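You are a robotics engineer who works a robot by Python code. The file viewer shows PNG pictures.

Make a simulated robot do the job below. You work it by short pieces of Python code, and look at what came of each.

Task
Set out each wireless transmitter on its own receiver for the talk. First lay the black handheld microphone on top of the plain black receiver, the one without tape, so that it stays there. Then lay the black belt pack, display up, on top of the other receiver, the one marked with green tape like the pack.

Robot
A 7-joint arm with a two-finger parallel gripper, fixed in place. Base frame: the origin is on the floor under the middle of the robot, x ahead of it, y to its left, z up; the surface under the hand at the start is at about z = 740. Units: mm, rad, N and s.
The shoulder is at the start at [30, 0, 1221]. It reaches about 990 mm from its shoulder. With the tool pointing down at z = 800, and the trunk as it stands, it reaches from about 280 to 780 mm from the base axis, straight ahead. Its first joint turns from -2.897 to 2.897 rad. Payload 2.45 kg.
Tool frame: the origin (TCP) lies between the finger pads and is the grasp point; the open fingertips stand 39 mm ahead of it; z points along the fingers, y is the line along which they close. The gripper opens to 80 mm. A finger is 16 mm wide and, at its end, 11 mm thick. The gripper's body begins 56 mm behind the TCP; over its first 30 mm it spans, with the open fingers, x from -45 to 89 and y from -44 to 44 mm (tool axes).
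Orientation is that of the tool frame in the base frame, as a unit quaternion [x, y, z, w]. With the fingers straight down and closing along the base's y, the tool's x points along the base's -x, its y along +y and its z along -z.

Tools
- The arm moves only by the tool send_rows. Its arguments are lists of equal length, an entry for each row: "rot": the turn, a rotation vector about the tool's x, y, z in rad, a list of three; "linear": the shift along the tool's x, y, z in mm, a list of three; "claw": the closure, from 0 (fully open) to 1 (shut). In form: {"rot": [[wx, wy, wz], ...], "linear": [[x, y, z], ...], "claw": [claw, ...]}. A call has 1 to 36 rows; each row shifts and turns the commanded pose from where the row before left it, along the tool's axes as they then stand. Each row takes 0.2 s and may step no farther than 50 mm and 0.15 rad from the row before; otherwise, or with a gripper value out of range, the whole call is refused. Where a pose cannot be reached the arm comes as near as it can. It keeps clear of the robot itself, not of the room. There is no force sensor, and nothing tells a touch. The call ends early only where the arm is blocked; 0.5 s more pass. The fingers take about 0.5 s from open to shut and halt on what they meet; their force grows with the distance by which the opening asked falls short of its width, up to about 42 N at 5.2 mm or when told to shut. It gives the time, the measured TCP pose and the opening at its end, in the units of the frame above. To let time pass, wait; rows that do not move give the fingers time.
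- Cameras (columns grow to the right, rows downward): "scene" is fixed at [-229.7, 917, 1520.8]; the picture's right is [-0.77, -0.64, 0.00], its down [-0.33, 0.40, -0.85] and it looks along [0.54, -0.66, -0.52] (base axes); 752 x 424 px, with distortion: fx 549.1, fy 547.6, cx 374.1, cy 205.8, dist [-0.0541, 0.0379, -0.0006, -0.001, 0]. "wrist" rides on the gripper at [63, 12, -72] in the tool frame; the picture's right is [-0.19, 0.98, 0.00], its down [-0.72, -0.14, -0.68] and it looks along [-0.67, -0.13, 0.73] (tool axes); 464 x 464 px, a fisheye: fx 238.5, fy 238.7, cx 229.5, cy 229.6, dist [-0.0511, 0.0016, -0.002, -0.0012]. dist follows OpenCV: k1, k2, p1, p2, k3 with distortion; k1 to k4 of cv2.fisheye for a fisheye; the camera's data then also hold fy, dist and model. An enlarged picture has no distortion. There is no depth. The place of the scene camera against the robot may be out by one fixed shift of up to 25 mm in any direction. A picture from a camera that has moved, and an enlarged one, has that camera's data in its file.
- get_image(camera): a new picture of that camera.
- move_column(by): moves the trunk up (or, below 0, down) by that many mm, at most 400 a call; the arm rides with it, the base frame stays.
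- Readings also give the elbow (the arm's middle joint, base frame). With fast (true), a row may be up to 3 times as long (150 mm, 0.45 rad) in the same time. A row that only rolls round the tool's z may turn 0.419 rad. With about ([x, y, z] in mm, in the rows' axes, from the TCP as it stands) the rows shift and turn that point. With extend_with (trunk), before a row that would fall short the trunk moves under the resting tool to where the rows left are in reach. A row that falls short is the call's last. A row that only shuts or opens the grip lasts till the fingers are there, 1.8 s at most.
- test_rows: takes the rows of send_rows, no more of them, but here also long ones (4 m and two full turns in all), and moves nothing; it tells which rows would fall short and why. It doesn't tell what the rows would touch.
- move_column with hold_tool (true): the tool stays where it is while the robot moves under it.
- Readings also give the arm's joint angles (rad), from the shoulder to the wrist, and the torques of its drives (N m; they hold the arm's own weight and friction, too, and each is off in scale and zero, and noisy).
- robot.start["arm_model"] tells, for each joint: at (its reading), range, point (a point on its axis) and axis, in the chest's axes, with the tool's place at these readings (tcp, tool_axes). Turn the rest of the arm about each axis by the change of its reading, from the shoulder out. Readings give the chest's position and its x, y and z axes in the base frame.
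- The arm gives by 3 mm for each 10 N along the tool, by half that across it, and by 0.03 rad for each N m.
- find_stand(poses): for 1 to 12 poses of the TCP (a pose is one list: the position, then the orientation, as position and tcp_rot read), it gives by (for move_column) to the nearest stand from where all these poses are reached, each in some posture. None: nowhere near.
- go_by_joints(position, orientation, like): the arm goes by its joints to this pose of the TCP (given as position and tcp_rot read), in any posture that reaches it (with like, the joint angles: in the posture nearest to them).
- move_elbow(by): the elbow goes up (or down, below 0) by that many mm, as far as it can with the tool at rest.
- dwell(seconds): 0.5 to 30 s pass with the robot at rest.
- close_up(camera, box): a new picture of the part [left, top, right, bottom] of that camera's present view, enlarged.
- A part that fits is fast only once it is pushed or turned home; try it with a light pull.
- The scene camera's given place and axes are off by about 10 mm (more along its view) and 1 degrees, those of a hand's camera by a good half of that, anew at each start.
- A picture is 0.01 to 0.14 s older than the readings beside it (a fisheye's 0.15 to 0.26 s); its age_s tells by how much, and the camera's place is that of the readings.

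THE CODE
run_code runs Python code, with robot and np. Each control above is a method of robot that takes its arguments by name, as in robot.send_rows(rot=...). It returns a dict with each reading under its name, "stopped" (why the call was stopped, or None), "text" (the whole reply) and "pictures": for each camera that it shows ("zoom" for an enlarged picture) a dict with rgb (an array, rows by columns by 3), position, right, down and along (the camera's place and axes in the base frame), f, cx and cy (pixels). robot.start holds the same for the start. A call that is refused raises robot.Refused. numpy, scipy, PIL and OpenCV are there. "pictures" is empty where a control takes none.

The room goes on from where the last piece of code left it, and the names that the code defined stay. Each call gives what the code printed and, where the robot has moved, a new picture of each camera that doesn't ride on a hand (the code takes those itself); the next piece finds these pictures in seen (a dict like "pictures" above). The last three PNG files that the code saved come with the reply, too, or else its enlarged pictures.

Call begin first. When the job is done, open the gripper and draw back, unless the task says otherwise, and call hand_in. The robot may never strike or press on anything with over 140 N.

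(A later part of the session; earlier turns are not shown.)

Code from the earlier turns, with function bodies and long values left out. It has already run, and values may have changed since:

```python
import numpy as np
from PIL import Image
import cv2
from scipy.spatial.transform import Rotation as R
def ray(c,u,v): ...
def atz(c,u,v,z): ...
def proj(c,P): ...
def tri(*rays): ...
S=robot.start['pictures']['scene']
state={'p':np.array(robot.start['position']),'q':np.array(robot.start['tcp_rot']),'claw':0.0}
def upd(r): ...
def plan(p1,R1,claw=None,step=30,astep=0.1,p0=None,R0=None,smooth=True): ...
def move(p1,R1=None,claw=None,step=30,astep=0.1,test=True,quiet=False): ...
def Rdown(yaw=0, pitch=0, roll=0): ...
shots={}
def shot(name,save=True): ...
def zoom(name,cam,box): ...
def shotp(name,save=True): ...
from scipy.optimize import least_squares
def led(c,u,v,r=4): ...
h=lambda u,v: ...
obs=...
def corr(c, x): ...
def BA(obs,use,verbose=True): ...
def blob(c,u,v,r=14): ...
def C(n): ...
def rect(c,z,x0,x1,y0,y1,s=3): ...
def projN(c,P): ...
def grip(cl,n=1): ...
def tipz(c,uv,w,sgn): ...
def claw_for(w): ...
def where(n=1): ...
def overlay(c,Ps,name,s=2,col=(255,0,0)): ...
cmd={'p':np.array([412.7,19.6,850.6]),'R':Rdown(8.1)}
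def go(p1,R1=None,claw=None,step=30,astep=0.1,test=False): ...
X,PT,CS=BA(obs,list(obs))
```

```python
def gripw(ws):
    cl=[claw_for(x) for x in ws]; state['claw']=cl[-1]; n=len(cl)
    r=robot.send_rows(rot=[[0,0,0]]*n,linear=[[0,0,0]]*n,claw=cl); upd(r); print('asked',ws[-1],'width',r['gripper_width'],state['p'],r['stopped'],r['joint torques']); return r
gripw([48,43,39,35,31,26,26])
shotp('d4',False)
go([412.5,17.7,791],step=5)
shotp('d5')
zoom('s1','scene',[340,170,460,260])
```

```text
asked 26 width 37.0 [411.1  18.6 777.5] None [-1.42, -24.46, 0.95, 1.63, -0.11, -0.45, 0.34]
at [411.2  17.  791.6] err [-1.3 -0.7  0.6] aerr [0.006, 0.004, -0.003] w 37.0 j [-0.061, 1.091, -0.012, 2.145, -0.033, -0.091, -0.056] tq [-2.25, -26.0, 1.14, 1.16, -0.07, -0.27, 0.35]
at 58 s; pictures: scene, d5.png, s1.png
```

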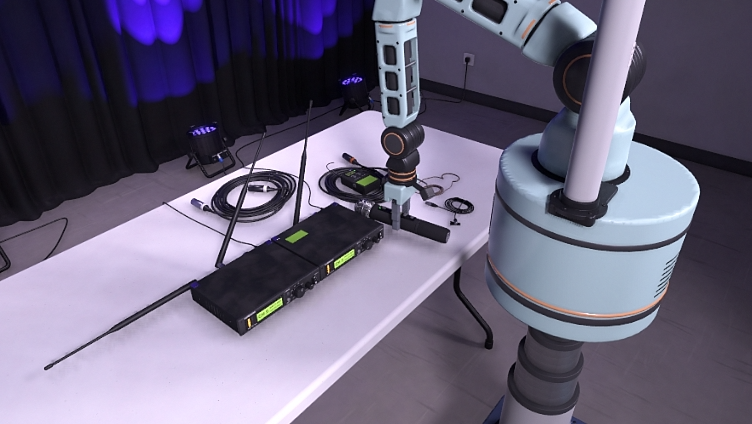

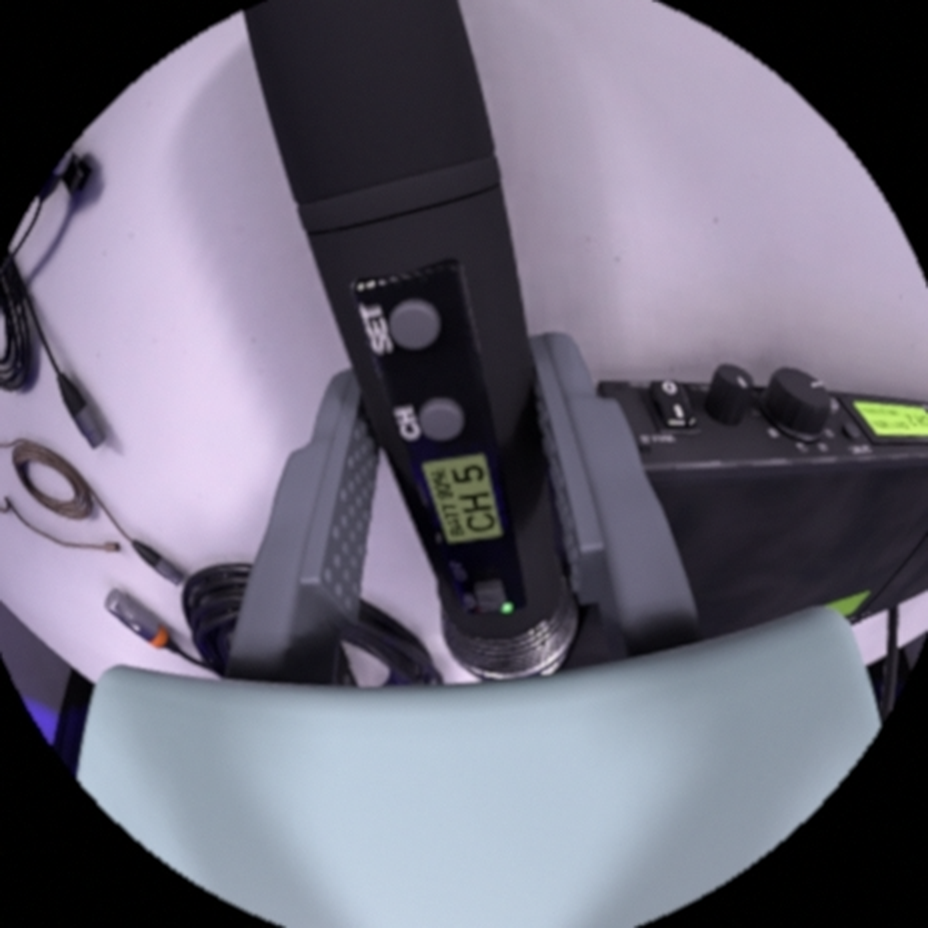

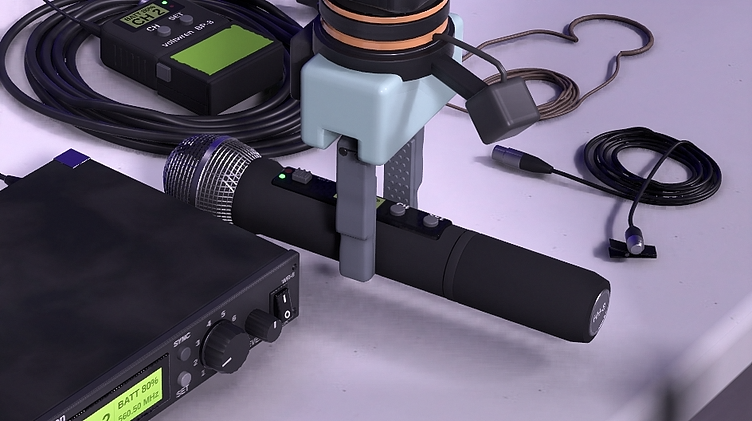

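```python
go([412.5,17.7,900],step=20)
shotp('d6',False)
# scene calibration from the start's enlarged pictures
Z1={'position':S['position'],'right':S['right'],'down':S['down'],'along':S['along'],'f':1912.1,'cx':302.5,'cy':230.4}
S1=dict(shots['s1'])
print({k:v for k,v in S1.items() if k!='rgb'})
sobs=[(Z1,'micled',(322,257)),(Z1,'packled',(235,108)),(Z1,'miccenterdisp',(379,273)),(Z1,'orange1',(229,72)),(Z1,'orange2',(359,107)),(Z1,'earmic',(437,165)),(Z1,'pt1',(318,136)),(Z1,'pt2',(268,162)),(Z1,'pt3',(238,148)),(Z1,'pt4',(287,123)),(Z1,'rx_br',(164,217)),(Z1,'rt3',(73,328)),(Z1,'rt4',(46,315)),(S,'rxtape',(296,236)),(S,'rx_fl',(238,321)),(S,'rx_bl',(190,288)),(S,'rx_fm',(320,266))]
def fs(x):
    r=[]
    for c,k,uv in sobs:
        r+=list((proj(corr(c,x),PT[k])-uv)/(c['f']/1100*1.5))
    return np.array(r+list(x[:3]/0.02)+list(x[3:]/20))
s=least_squares(fs,np.zeros(6),loss='soft_l1',x_scale='jac'); XS=s.x; print(np.round(XS,4).tolist(),np.round(s.fun,1))
Sc=corr(S,XS)
print('antA tip',tri(ray(Sc,265,128),ray(C('a0'),*h(325,680))))
print('antA base',tri(ray(Sc,218,265),ray(C('c2'),*h(531,488)),ray(C('c3'),*h(642,562))))
print('antB base',atz(Sc,296,222,785), tri(ray(C('c3'),*h(358,620)),ray(C('a5'),*h(660,86)),ray(C('a4'),*h(603,515))))
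def antenna(lines):
    ns=[]
    for c,a,b in lines:
        o,d1=ray(c,*a);_,d2=ray(c,*b); n=np.cross(d1,d2); n/=np.linalg.norm(n); ns.append((n,n@o))
    for z in (780,850,950,1020):
        A=np.array([n[:2] for n,_ in ns]); b=np.array([k-n[2]*z for n,k in ns]); print(z,np.linalg.lstsq(A,b,rcond=None)[0])
antenna([(Sc,(218,265),(265,128)),(C('c2'),h(531,488),h(400,680)),(C('a0'),h(512,435),h(400,580))])
antenna([(Sc,(296,222),(310,101)),(C('c1'),h(507,473),h(458,678)),(C('a5'),h(660,86),h(925,352))])
```

```text
at [411.6  17.5 902.5] err [-0.9 -0.2  2.5] aerr [0.006, 0.004, -0.003] w 37.0 j [-0.056, 0.794, -0.007, 2.276, -0.035, 0.077, -0.058] tq [-1.78, -24.25, 0.59, -0.26, -0.02, -0.27, 0.26]
{'position': array([-229.7,  917. , 1520.8]), 'right': array([-0.8, -0.6,  0. ]), 'down': array([-0.3,  0.4, -0.9]), 'along': array([ 0.5, -0.7, -0.5]), 'f': 2554.3, 'cx': 254.9, 'cy': 167.0, 'age_s': 0.043}
[0.0056, 0.0104, 0.0139, -0.5946, 28.1593, 11.508] [ 0.2 -0.8 -0.4  0.2  0.4 -0.2 -0.7 -0.3  0.4 -0.5  0.1 -0.  -0.7  0.6
 -0.   0.1 -0.1  0.1  0.2 -0.3  0.3  0.3  0.2 -0.   0.1 -0.2  0.4  1.
 -0.7  0.3  1.3 -3.9 -1.3  1.6  0.3  0.5  0.7 -0.   1.4  0.6]
antA tip (array([ 618.1,  229.9, 1026.4]), [8.9, 8.9])
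antA base (array([627.1, 392.6, 766.3]), [1.2, 2.0, 1.5])
antB base [597.  184.1 785. ] (array([610.9, 173.7, 761.5]), [2.8, 0.8, 2.0])
780 [628.4 382.5]
850 [627.2 337.2]
950 [625.6 272.5]
1020 [624.4 227.2]
780 [611.9 168.7]
850 [611.6 151.1]
950 [611.2 125.8]
1020 [610.9 108.1]
at 61 s; pictures: scene
```

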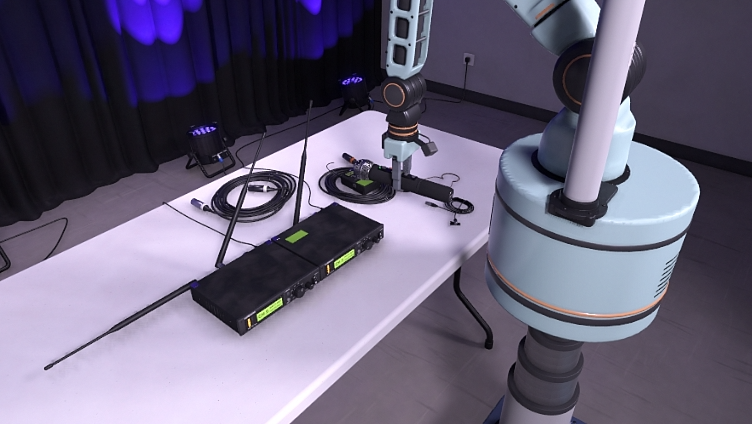

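```python
ims=[rect(C(n),785,400,640,250,520,2) for n in ['c2','c3']]+[rect(corr(shots['gw0'],X),785,400,640,250,520,2)]
Image.fromarray(np.hstack(ims)).save('r1.png')
go([430,200,900],Rdown(-40),test=True)
go([430,200,900],Rdown(-40),step=25,astep=0.08)
go([514,404,900],Rdown(-91.4),test=True)
go([514,404,900],Rdown(-91.4),step=25,astep=0.08)
shotp('e1')
```

```text
every row is in reach
at [429.3 200.9 901.1] err [-0.7  0.9  1.1] aerr [0.01, 0.003, -0.002] w 37.0 j [-0.613, 0.848, -0.171, 2.084, 0.518, 0.257, 0.689] tq [-1.7, -24.92, -0.58, -2.63, -0.06, -0.44, 0.31]
every row is in reach
at [512.5 404.  899.9] err [-1.5  0.  -0.1] aerr [0.006, -0.003, -0.007] w 37.0 j [-1.042, 1.159, -0.552, 1.433, 0.761, 0.775, 1.789] tq [-1.79, -31.38, -5.97, -5.37, 0.0, -0.35, 0.33]
at 68 s; pictures: scene, r1.png, e1.png
```

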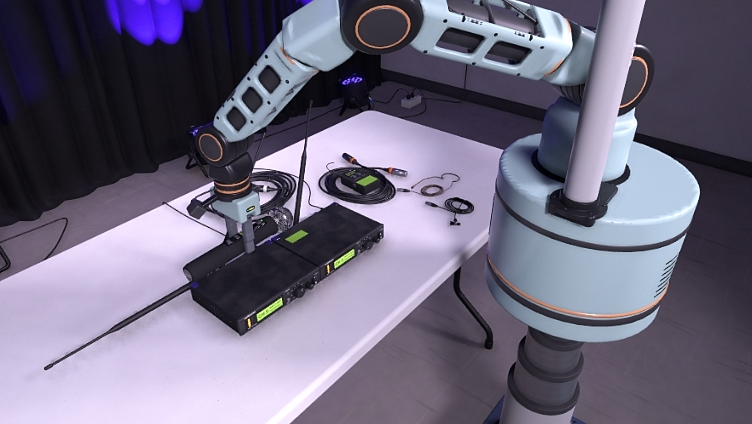

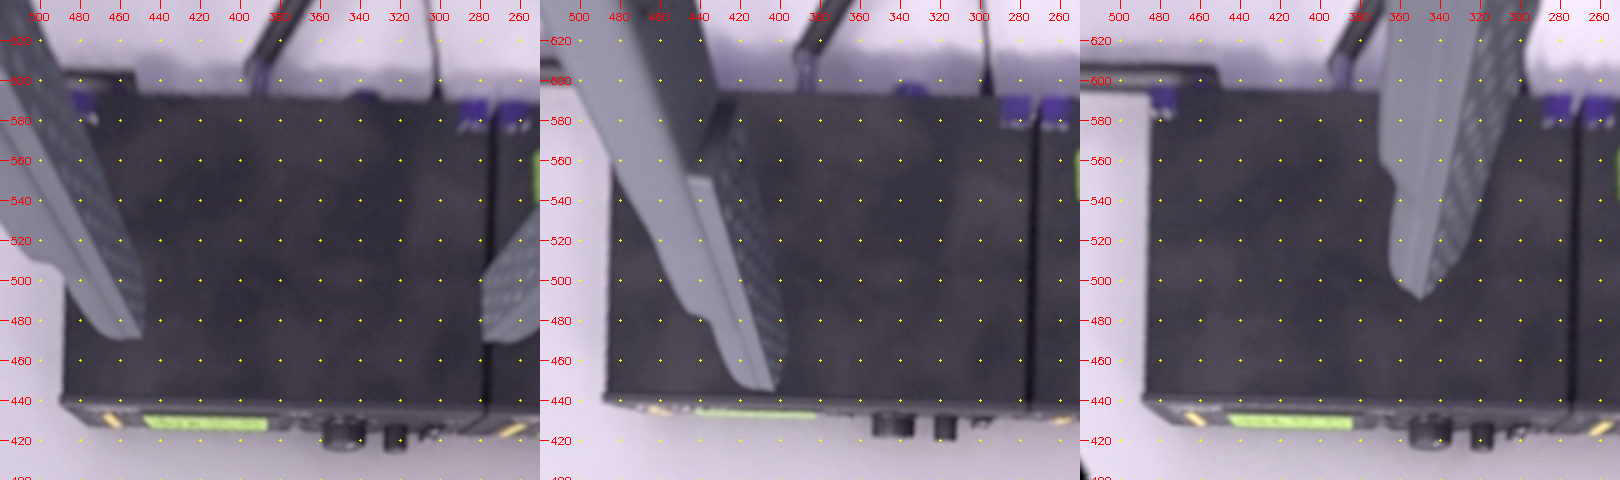

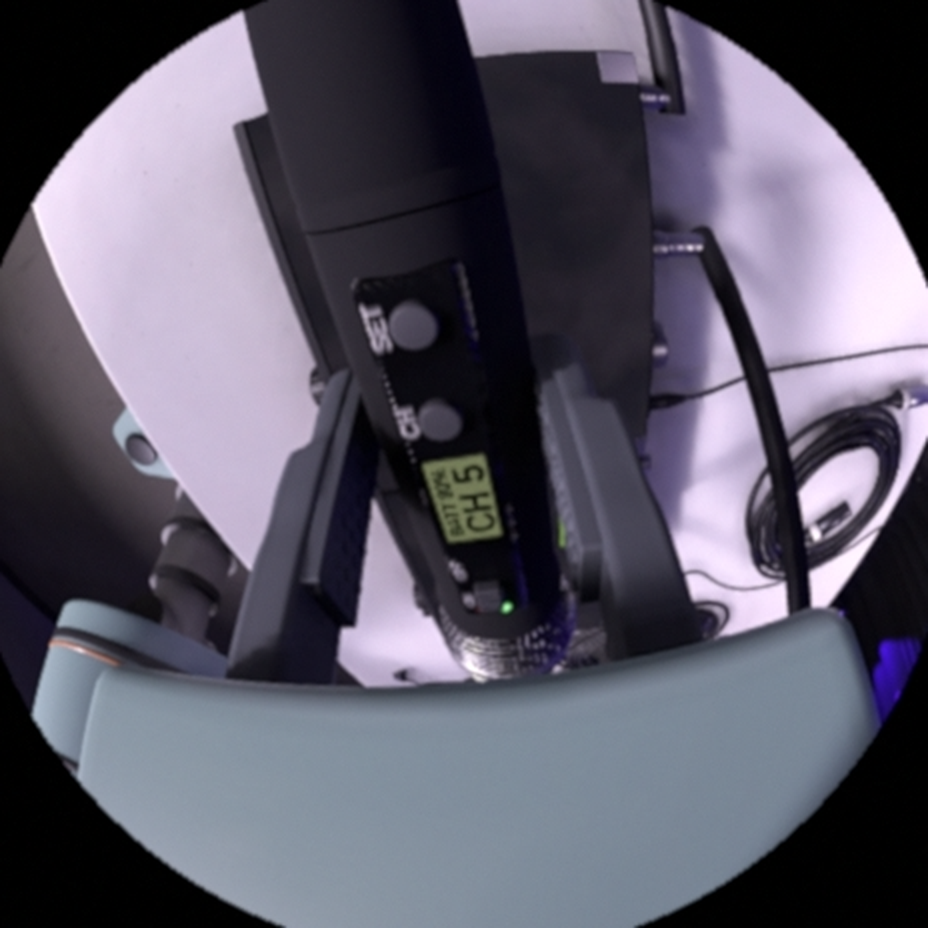

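```python
go([515,403,832],step=15)
shotp('e2')
print(proj(Sc,[515,403,805]))
zoom('s1','scene',[190,225,330,320])
```

```text
at [513.8 401.  832.5] err [-1.2 -2.   0.5] aerr [0.006, -0.003, -0.007] w 37.0 j [-1.0, 1.279, -0.499, 1.361, 0.789, 0.707, 1.777] tq [-0.89, -32.22, -4.66, -4.67, -0.07, -0.45, 0.26]
[246.  273.7]
at 70 s; pictures: scene, e2.png, s1.png
```

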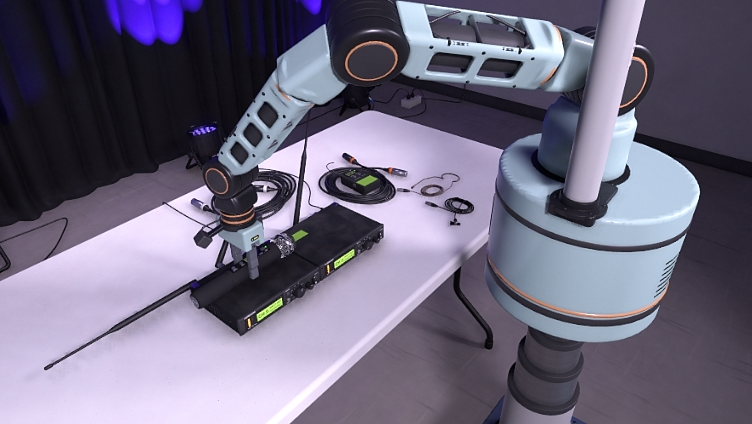

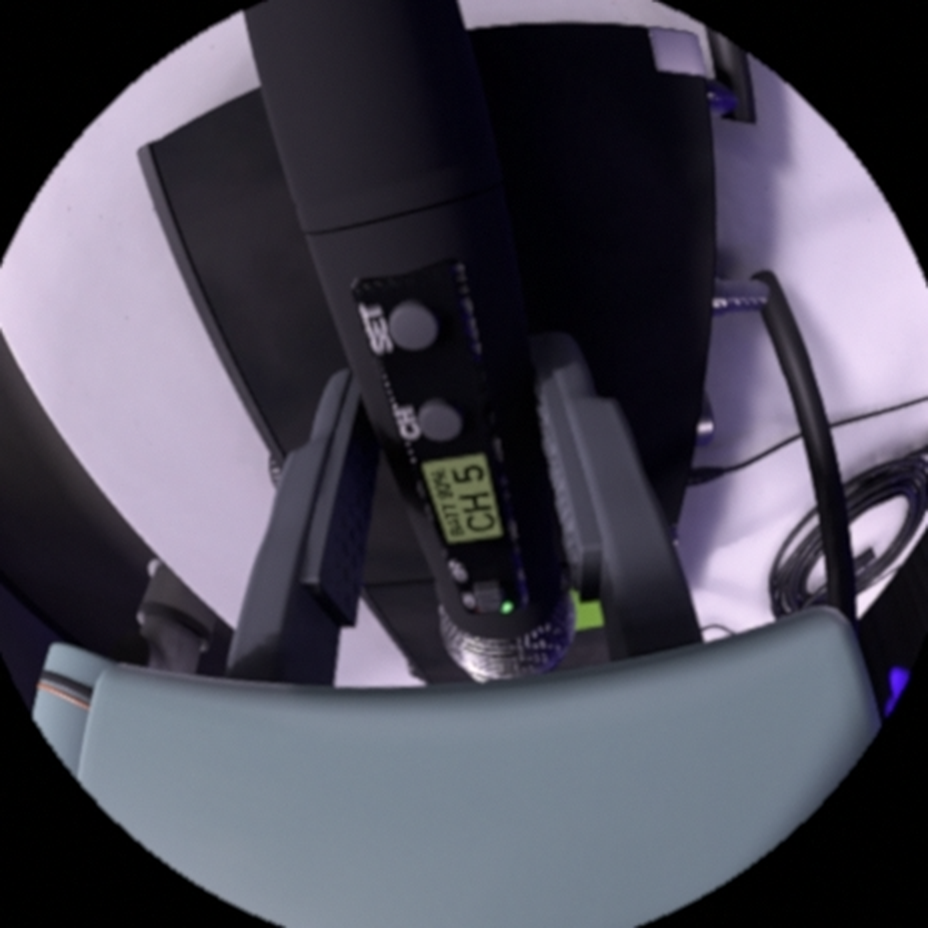

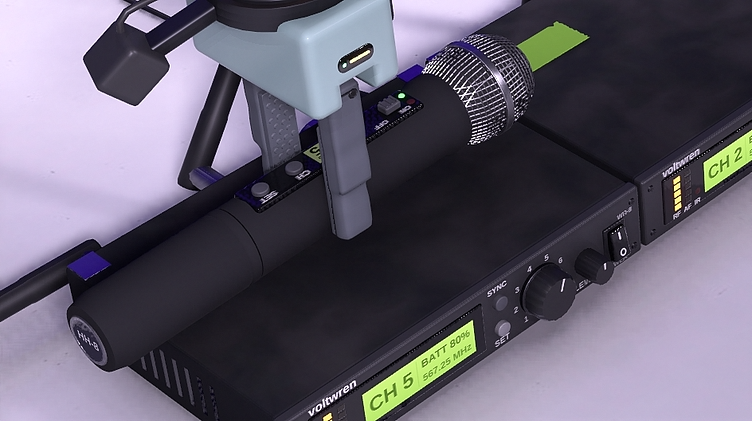

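```python
Image.fromarray(rect(corr(shots['e2'],X),785,420,620,260,540,4)).save('r1.png')
def track(ref,cur,box,m=30):
    l,t,r_,b=box
    a=cv2.cvtColor(ref,cv2.COLOR_RGB2GRAY).astype('f4'); c=cv2.cvtColor(cur,cv2.COLOR_RGB2GRAY).astype('f4')
    a=cv2.GaussianBlur(a,(0,0),1);c=cv2.GaussianBlur(c,(0,0),1)
    t0=max(t-m,0);l0=max(l-m,0)
    res=cv2.matchTemplate(c[t0:b+m,l0:r_+m],a[t:b,l:r_],cv2.TM_CCOEFF_NORMED)
    y,x=np.unravel_index(res.argmax(),res.shape)
    def sub(f): return 0.5*(f[0]-f[2])/(f[0]-2*f[1]+f[2]) if len(f)==3 else 0
    return np.round([x+sub(res[y,x-1:x+2])+l0-l,y+sub(res[y-1:y+2,x])+t0-t,res.max()],2).tolist()
ref=shots['s1']['rgb']
boxes={'tail':(70,318,108,366),'head':(465,50,515,120),'led':(375,88,418,115),'hand':(335,42,378,76)}
def look():
    cur=robot.close_up(camera='scene',box=[190,225,330,320])['pictures']['zoom']['rgb']
    print('   ',{k:track(ref,cur,b,45) for k,b in boxes.items()}); return cur
for z in (828,826,824,822.5):
    go([515,403,z],step=5); cur=look()
Image.fromarray(cur).save('s1.png')
```

```text
at [513.2 401.5 827.5] err [-1.8 -1.5 -0.5] aerr [0.006, -0.003, -0.007] w 37.0 j [-0.998, 1.288, -0.496, 1.358, 0.792, 0.703, 1.775] tq [-1.47, -32.04, -4.44, -4.88, -0.05, -0.4, 0.34]
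    {'tail': [2.85, 8.14, 0.98], 'head': [1.66, 7.82, 0.96], 'led': [1.91, 8.02, 0.99], 'hand': [2.06, 8.91, 0.96]}
at [513.6 402.2 824.4] err [-1.4 -0.8 -1.6] aerr [0.006, -0.003, -0.007] w 37.0 j [-0.998, 1.293, -0.496, 1.351, 0.792, 0.702, 1.778] tq [-1.65, -32.36, -4.27, -4.78, -0.01, -0.48, 0.33]
    {'tail': [2.06, 14.61, 0.98], 'head': [0.32, 13.98, 0.95], 'led': [0.72, 13.92, 0.99], 'hand': [1.24, 15.28, 0.96]}
at [513.5 402.  823.5] err [-1.5 -1.  -0.5] aerr [0.006, -0.003, -0.007] w 37.0 j [-0.997, 1.297, -0.494, 1.351, 0.792, 0.7, 1.778] tq [-1.75, -32.09, -4.76, -4.23, -0.17, -0.24, 0.37]
    {'tail': [3.2, 17.0, 0.98], 'head': [1.47, 16.99, 0.93], 'led': [2.02, 16.9, 0.99], 'hand': [2.98, 18.26, 0.96]}
at [513.7 402.1 823.2] err [-1.3 -0.9  0.7] aerr [0.006, -0.003, -0.007] w 37.0 j [-0.997, 1.297, -0.494, 1.349, 0.792, 0.7, 1.778] tq [-1.54, -31.86, -5.24, -5.16, -0.12, -0.32, 0.38]
    {'tail': [3.11, 17.7, 0.98], 'head': [1.17, 17.02, 0.97], 'led': [1.6, 17.11, 0.98], 'hand': [1.82, 18.81, 0.97]}
at 72 s; pictures: scene, r1.png, s1.png
```

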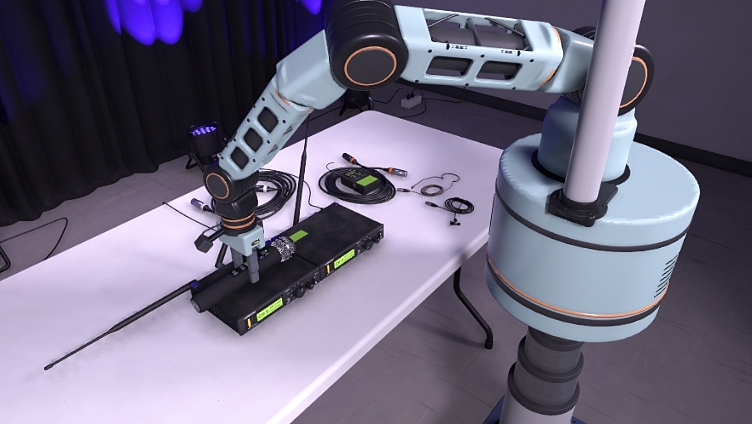

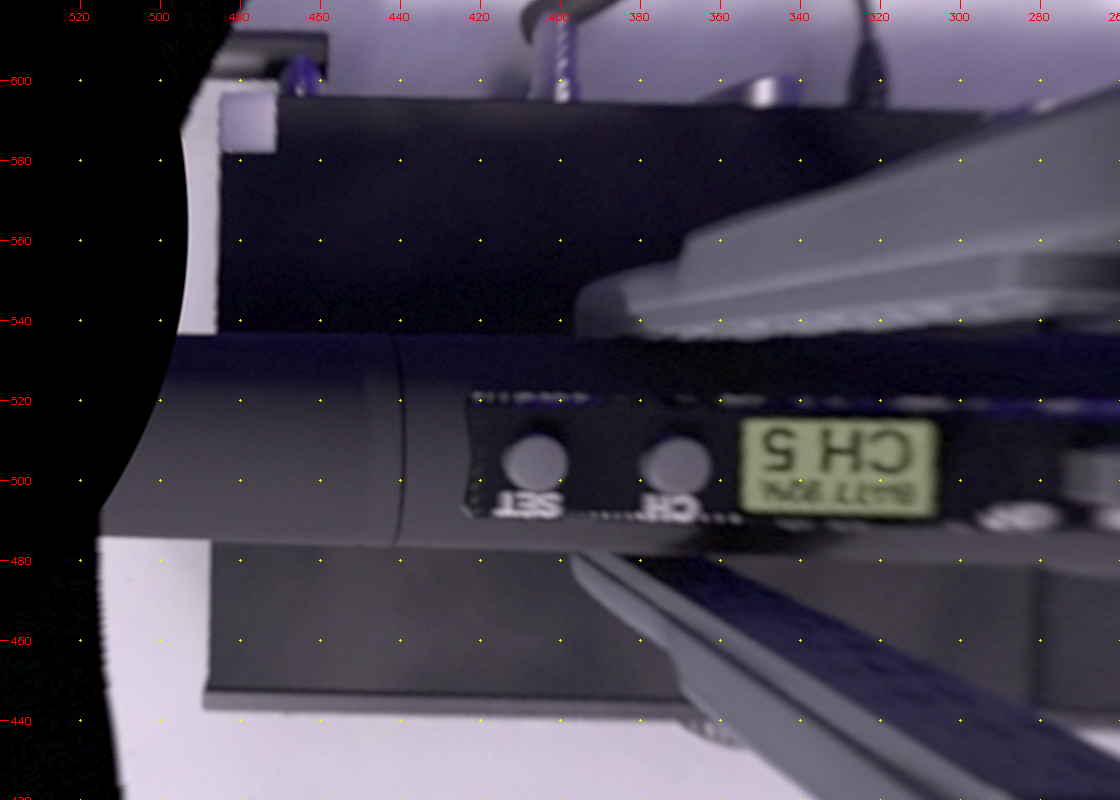

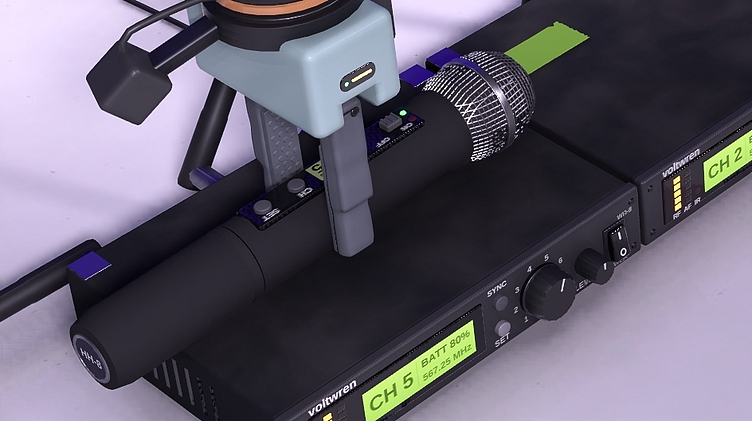

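```python
go([516,403,827],Rdown(-92.3),step=5); cur=look()
for z in (824,822,820.5,819):
    go([516,403,z],step=5); cur=look()
Image.fromarray(cur).save('s1.png')
shotp('e3')
```

```text
at [514.2 402.6 826.6] err [-1.8 -0.4 -0.4] aerr [0.006, -0.0, -0.006] w 37.0 j [-0.998, 1.292, -0.499, 1.351, 0.794, 0.707, 1.794] tq [-2.66, -32.98, -5.31, -4.09, -0.09, -0.25, 0.33]
    {'tail': [-2.57, 6.8, 0.98], 'head': [1.37, 11.17, 0.96], 'led': [1.12, 10.32, 0.98], 'hand': [-1.49, 10.82, 0.95]}
at [515.7 403.2 823.4] err [-0.3  0.2 -0.6] aerr [0.006, -0.0, -0.006] w 37.0 j [-0.997, 1.299, -0.497, 1.346, 0.794, 0.705, 1.796] tq [-1.35, -31.92, -4.38, -4.97, 0.0, -0.47, 0.33]
    {'tail': [-2.23, 12.95, 0.98], 'head': [1.0, 16.08, 0.97], 'led': [0.8, 15.46, 0.96], 'hand': [-2.08, 16.9, 0.97]}
at [514.5 401.5 820.7] err [-1.5 -1.5 -1.3] aerr [0.006, -0.0, -0.006] w 37.0 j [-0.995, 1.304, -0.496, 1.342, 0.796, 0.703, 1.794] tq [-1.59, -32.83, -4.84, -3.85, -0.05, -0.41, 0.29]
    {'tail': [-0.89, 16.65, 0.97], 'head': [1.68, 19.9, 0.96], 'led': [1.71, 19.3, 0.97], 'hand': [-0.72, 21.25, 0.97]}
at [514.5 401.7 820.5] err [-1.5 -1.3  0. ] aerr [0.006, -0.0, -0.006] w 37.0 j [-0.995, 1.304, -0.496, 1.342, 0.796, 0.703, 1.794] tq [-1.48, -31.85, -5.14, -4.46, -0.08, -0.28, 0.31]
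    {'tail': [-1.35, 17.37, 0.97], 'head': [1.13, 20.82, 0.94], 'led': [1.38, 20.03, 0.98], 'hand': [-1.21, 21.81, 0.97]}
at [514.6 402.6 820.8] err [-1.4 -0.4  1.8] aerr [0.006, -0.0, -0.006] w 37.0 j [-0.995, 1.307, -0.496, 1.339, 0.796, 0.703, 1.796] tq [-2.4, -30.35, -4.19, -2.61, -0.2, -0.35, 0.44]
    {'tail': [-1.35, 19.1, 0.97], 'head': [0.97, 21.97, 0.96], 'led': [1.07, 21.47, 0.97], 'hand': [-1.91, 23.79, 0.96]}
at 74 s; pictures: scene, s1.png, e3.png
```

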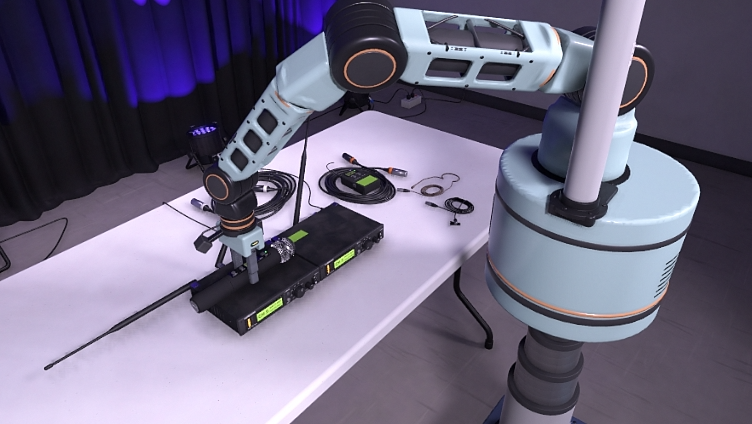

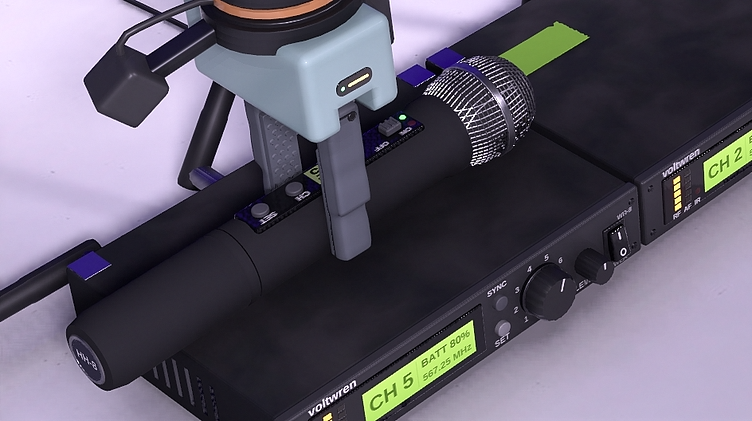

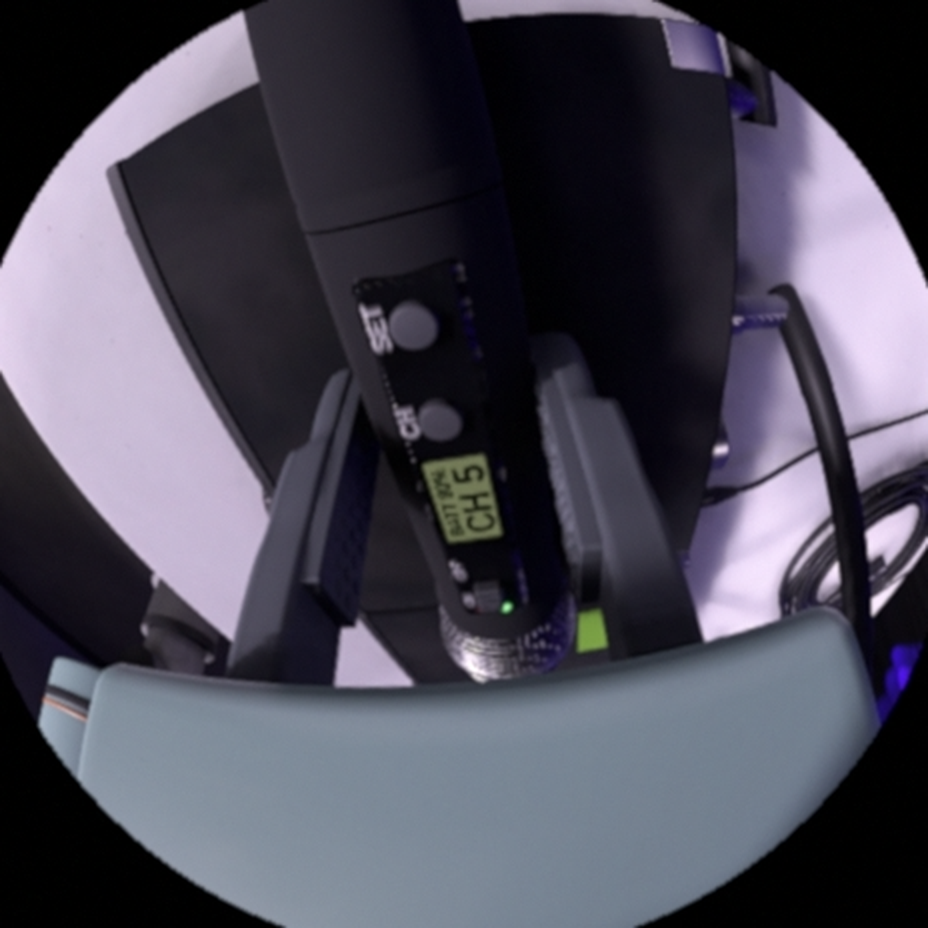

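```python
ref=cur
boxes={'tail':(70,335,108,385),'head':(465,70,515,140),'led':(375,108,420,135),'set':(240,198,285,226),'hand':(335,66,378,98)}
gripw([30,30,33.5,33.5,37,37,40.5,40.5,44,44])
cur=look(); shotp('e4',False)
for t in (2,4):
    robot.dwell(seconds=t); cur=look()
shotp('e5')
Image.fromarray(cur).save('s1.png')
```

```text
asked 44 width 43.6 [515.4 402.3 818.1] None [-1.58, -30.28, -3.97, -4.43, -0.08, -0.33, 0.28]
    {'tail': [1.15, -0.18, 1.0], 'head': [0.74, -0.2, 0.98], 'led': [1.19, 0.26, 0.83], 'set': [0.89, -0.16, 0.99], 'hand': [0.87, 4.11, 0.99]}
    {'tail': [1.15, -0.18, 1.0], 'head': [0.74, -0.2, 0.98], 'led': [1.2, 0.27, 0.82], 'set': [0.91, -0.16, 0.99], 'hand': [0.98, 4.22, 0.99]}
    {'tail': [1.15, -0.18, 1.0], 'head': [0.74, -0.2, 0.98], 'led': [1.2, 0.27, 0.82], 'set': [0.9, -0.16, 0.99], 'hand': [0.98, 4.22, 0.99]}
at 83 s; pictures: scene, e5.png, s1.png
```

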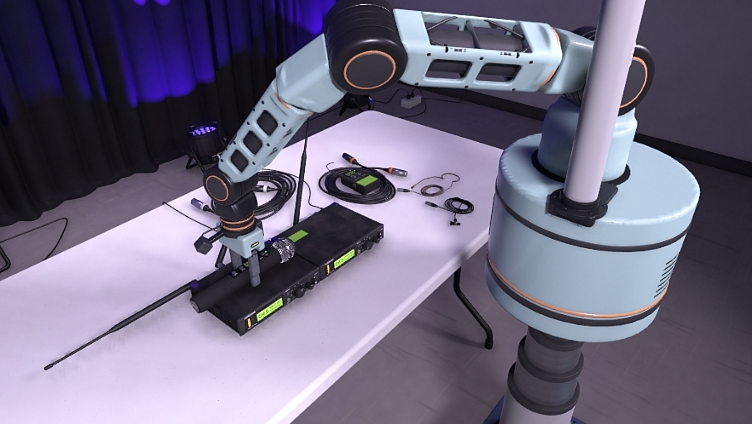

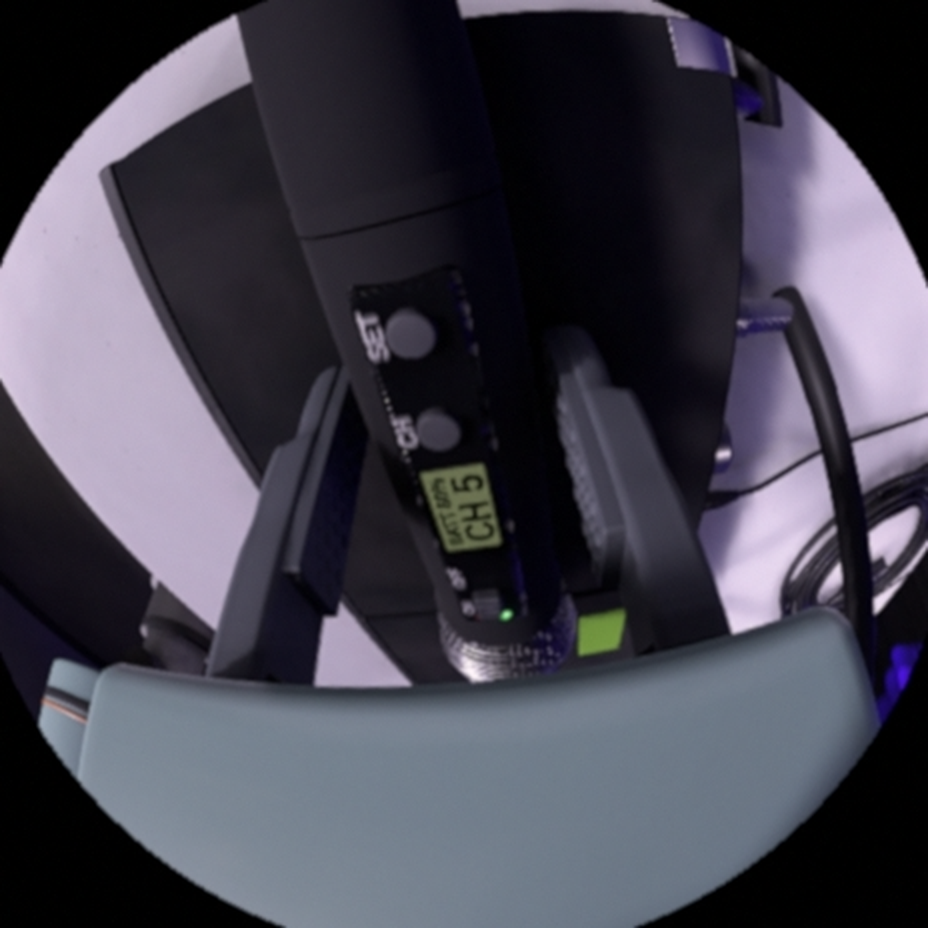

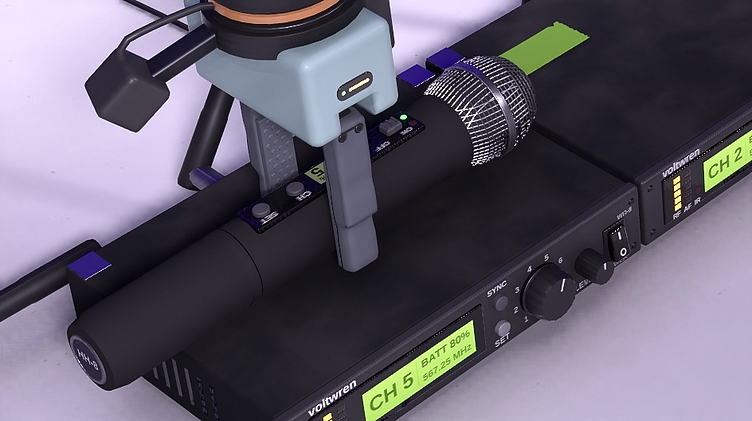

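```python
go([516,403,823],claw=claw_for(48),step=5)
gripw([56,56])
cur=look()
robot.dwell(seconds=3); cur=look()
go([516,403,900],step=15)
cur=look()
robot.dwell(seconds=10); cur=look()
shotp('e6')
Image.fromarray(cur).save('s1.png')
```

```text
at [514.  402.6 821.8] err [-2.  -0.4 -1.2] aerr [0.004, -0.001, -0.006] w 47.8 j [-0.997, 1.302, -0.497, 1.342, 0.792, 0.705, 1.799] tq [-2.0, -30.93, -4.17, -4.04, -0.06, -0.43, 0.17]
asked 56 width 55.6 [514.3 402.8 822.3] None [-1.52, -30.54, -4.18, -3.71, -0.07, -0.34, 0.27]
    {'tail': [1.15, -0.18, 1.0], 'head': [0.74, -0.2, 0.98], 'led': [0.86, -0.15, 0.96], 'set': [0.9, -0.17, 0.99], 'hand': [-1.07, -4.01, 1.0]}
    {'tail': [1.15, -0.18, 1.0], 'head': [0.74, -0.2, 0.98], 'led': [0.86, -0.16, 0.96], 'set': [0.91, -0.17, 0.99], 'hand': [-0.93, -3.91, 1.0]}
at [516.  403.6 899.9] err [ 0.   0.6 -0.1] aerr [0.006, -0.003, -0.003] w 55.6 j [-1.042, 1.166, -0.564, 1.422, 0.77, 0.787, 1.799] tq [-1.59, -30.47, -5.37, -4.23, -0.12, -0.31, 0.43]
    {'tail': [1.15, -0.18, 1.0], 'head': [0.73, -0.2, 0.98], 'led': [0.86, -0.15, 0.96], 'set': [0.95, -0.2, 0.99], 'hand': [-35.88, 45.0, 0.47]}
    {'tail': [1.15, -0.18, 1.0], 'head': [0.73, -0.2, 0.98], 'led': [0.86, -0.15, 0.96], 'set': [0.95, -0.2, 0.99], 'hand': [-36.08, 45.0, 0.46]}
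at 100 s; pictures: scene, e6.png, s1.png
```

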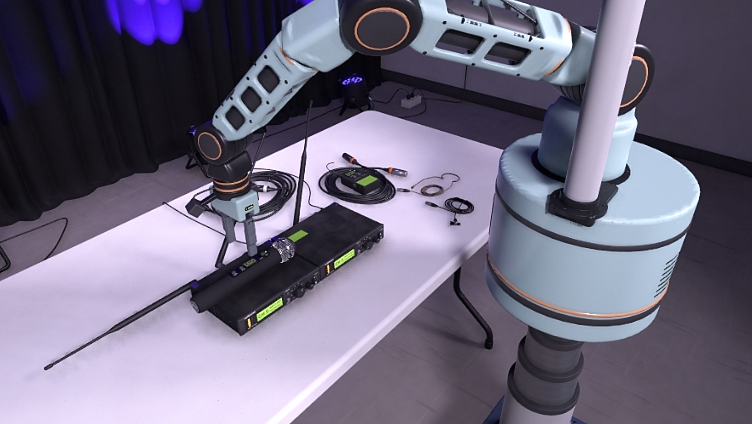

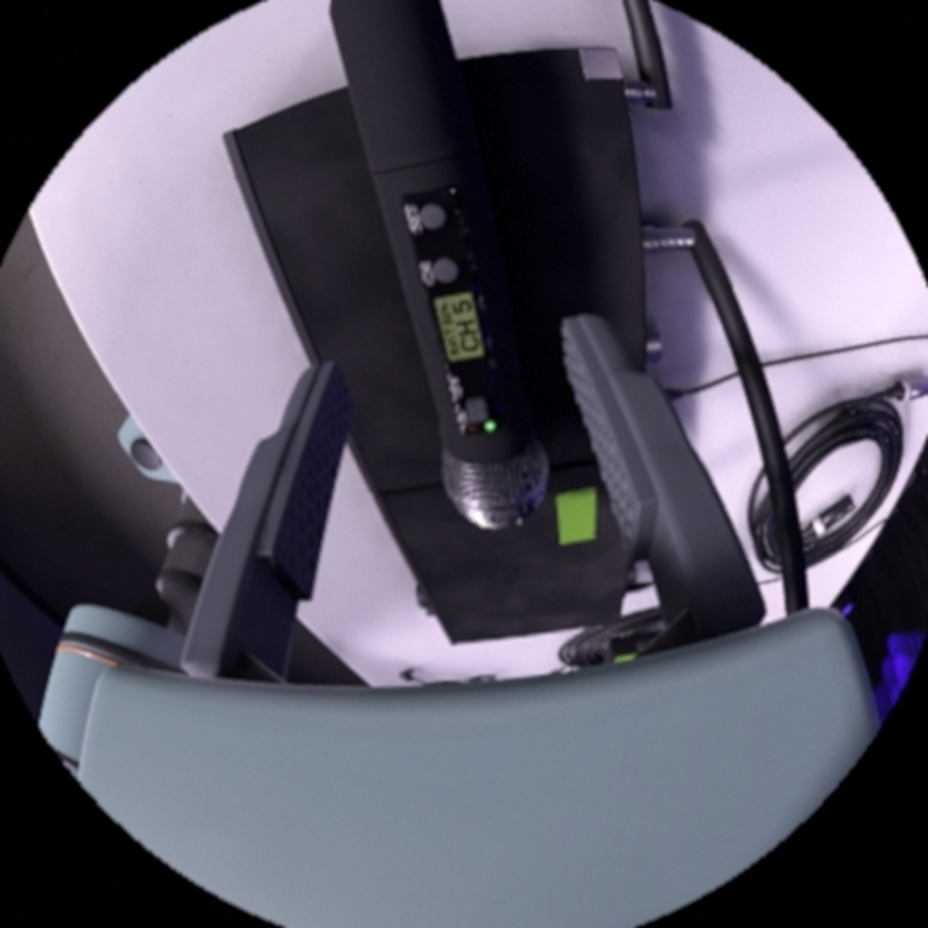

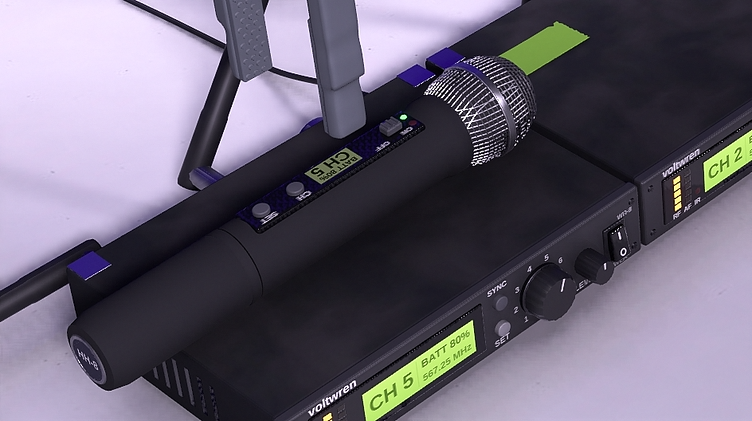

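```python
micref=cur
go([490,390,940],claw=0,step=25)
go([440,200,940],Rdown(-45))
go([470,-70,930],Rdown(-2))
go([640,-95,870],Rdown(-2),test=True)
go([640,-95,870],Rdown(-2),step=25)
shotp('f1')
zoom('f1z','wrist',[140,50,320,250])
zoom('s2','scene',[315,150,405,210])
```

```text
at [489.8 391.3 939.1] err [-0.2  1.3 -0.9] aerr [0.004, -0.004, -0.006] w 79.6 j [-1.089, 1.049, -0.578, 1.566, 0.754, 0.768, 1.784] tq [-1.92, -28.9, -5.08, -4.94, -0.22, -0.29, 0.28]
at [438.9 200.6 940.6] err [-1.1  0.6  0.6] aerr [0.002, -0.005, -0.001] w 79.6 j [-0.689, 0.777, -0.276, 2.08, 0.562, 0.358, 0.742] tq [-0.83, -24.21, -1.12, -1.89, -0.07, -0.42, 0.27]
at [470.7 -70.4 932.6] err [ 0.7 -0.4  2.6] aerr [0.002, 0.002, -0.005] w 79.6 j [0.124, 0.763, -0.038, 2.11, 0.091, 0.271, -0.208] tq [-1.19, -22.86, 0.53, -2.12, -0.22, -0.29, 0.3]
every row is in reach
at [639.6 -95.1 871. ] err [-0.4 -0.1  1. ] aerr [0.004, 0.002, -0.003] w 79.6 j [0.098, 1.112, -0.086, 1.454, 0.134, 0.583, -0.215] tq [-1.89, -30.21, 0.07, -5.21, -0.05, -0.41, 0.21]
at 111 s; pictures: scene, f1.png, f1z.png, s2.png
```

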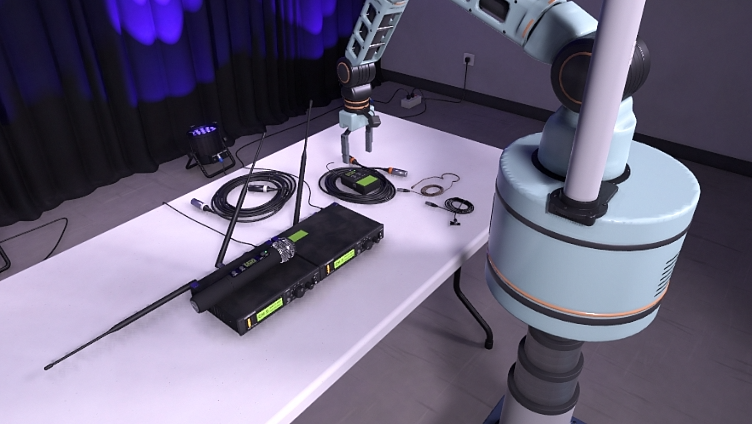

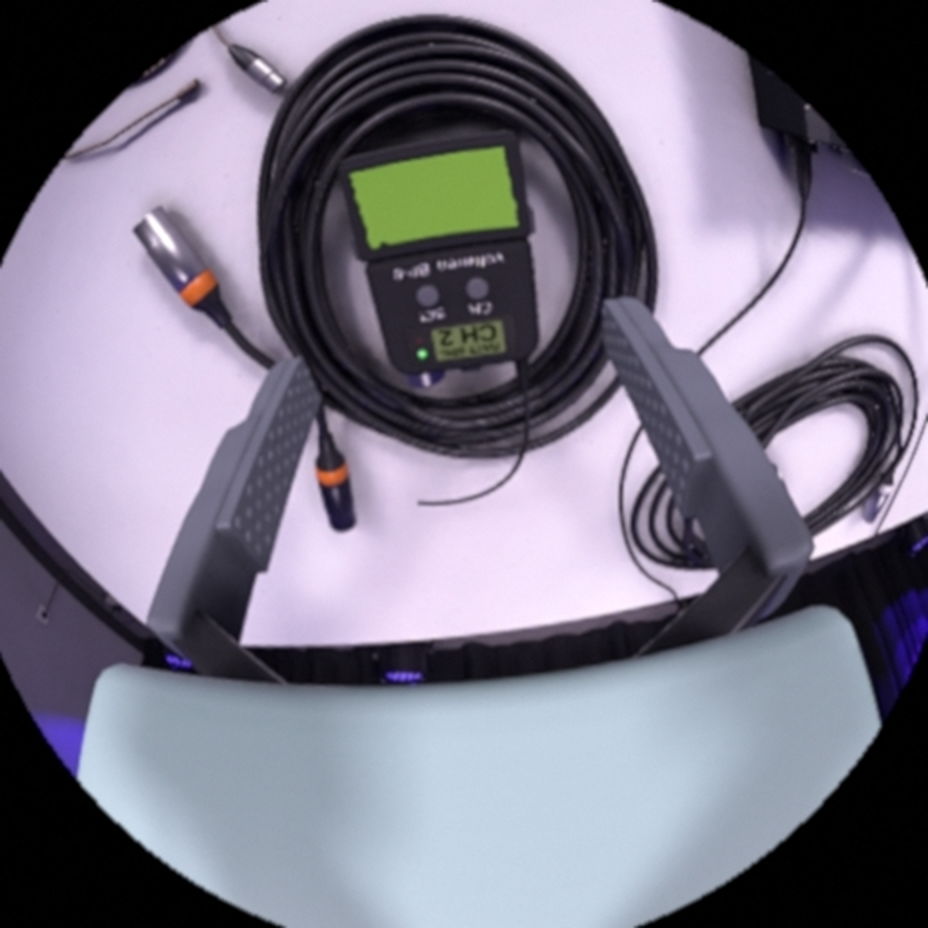

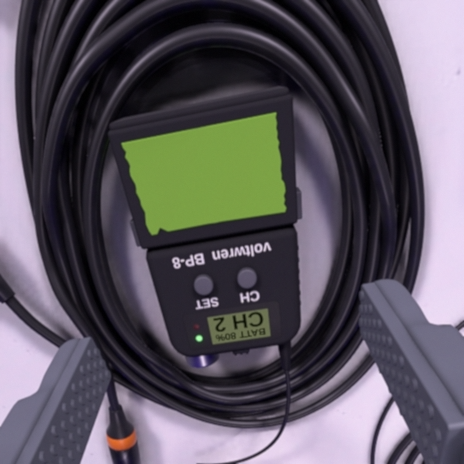

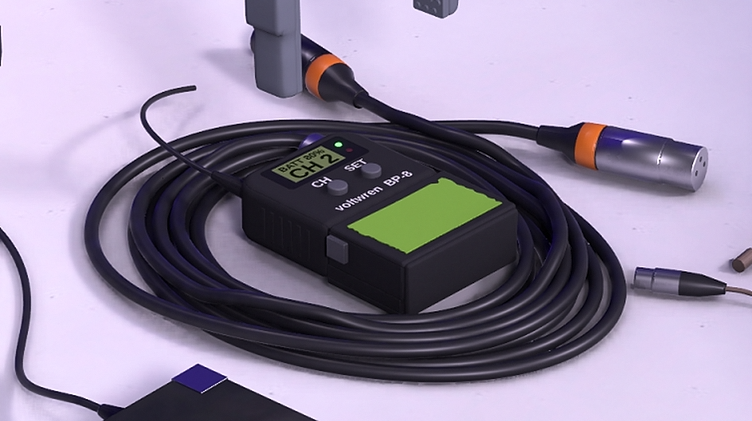

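```python
go([655,-108,880],Rdown(-2,25),test=True)
go([655,-108,880],Rdown(-2,25),step=20)
shotp('f2',False); zoom('f2z','wrist',[130,120,330,330])
obs['packled'].update({'f1':led(shots['f1'],*h(422,353),2),'f1z':led(shots['f1z'],199,338,5)})
obs['pt1']['f1z']=(121,143);obs['pt2']['f1z']=(276,112);obs['pt3']['f1z']=(286,212);obs['pt4']['f1z']=(150,235)
obs['orange1']['f1']=h(332,474);obs['orange2']['f1']=h(198,289);obs['earmic']['f1']=h(191,92)
obs['pch']={'f1z':(246,277),'a3z':(263,326),'a2z':(235,331),'a4':h(351,358)}
obs['pset']={'f1z':(203,284),'a3z':(224,331),'a2z':(208,334),'a4':h(332,339)}
X,PT,CS=BA(obs,list(obs))
Image.fromarray(np.hstack([rect(C('f1z'),773,540,740,-180,-10,4),rect(C('f2z'),773,540,740,-180,-10,4)])).save('r1.png')
Image.fromarray(np.hstack([rect(C('f1z'),750,540,740,-180,-10,4),rect(C('f2z'),750,540,740,-180,-10,4)])).save('r2.png')
```

```text
every row is in reach
at [ 654.7 -108.1  881.3] err [-0.3 -0.1  1.3] aerr [0.006, -0.001, -0.001] w 79.6 j [0.094, 1.353, -0.134, 0.908, 0.079, 1.319, -0.157] tq [-1.45, -32.97, -0.67, -6.64, -0.25, 0.3, 0.28]
mount [0.0024, 0.0095, 0.0082, -0.2406, 2.2125, -1.3314] sd [0.0025, 0.0025, 0.0023, 0.9929, 1.7738, 1.8891] rms 0.7633071020033965
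micled [465.4  29.5 784.8] [0.8 0.9 2.5]
packled [ 671.3 -116.7  773.6] [1.2 0.9 2.7]
pt1 [ 590.6 -122.2  771.4] [1.  0.9 2.8]
pt2 [594.5 -66.8 772.1] [1.  0.9 2.8]
pt3 [625.8 -67.8 773.2] [1.2 0.9 3. ]
pt4 [ 621.3 -123.2  774.1] [1.2 1.  2.9]
orange1 [ 743.1 -192.   755.8] [2.4 1.4 3.3]
rxtape [552.3 227.  784.3] [1.2 1.3 2.7]
rx_fr [429.7  58.4 778.5] [1.  1.3 2.9]
rx_br [587.5  58.4 783.7] [1.2 1.  2.8]
miccenterdisp [422.3  19.9 782.4] [0.9 0.9 2.6]
orange2 [ 615.5 -212.9  754.6] [1.3 1.4 3. ]
earmic [ 518.4 -186.5  742.6] [1.  1.1 2.8]
white [826.6  92.8 753.6] [6.5 2.  5.4]
rt1 [540.4 251.7 785.2] [1.2 1.3 2.7]
rt2 [564.3 252.4 787.1] [1.3 1.2 2.7]
rt3 [539.2 201.2 784.4] [1.2 1.3 2.7]
rt4 [563.3 202.4 785.8] [1.2 1.2 2.7]
rx_fl [439.7 490.4 783.8] [1.6 2.2 3.6]
rx_fm [434.1 276.7 783.5] [1.3 1.2 2.7]
rx_bm [598.3 267.8 775.7] [7.1 3.5 8.7]
rx_bl [591.5 483.6 788.1] [3.4 2.7 4.3]
setbtn [381.4  14.1 781.2] [1.1 1.  3.1]
chbtn [401.1  16.9 780.7] [1.1 0.9 2.9]
pch [647.  -88.2 774.7] [1.8 1.  3.8]
pset [ 644.9 -106.8  776.4] [1.7 1.  3.6]
at 113 s; pictures: scene, f2z.png, r1.png, r2.png
```

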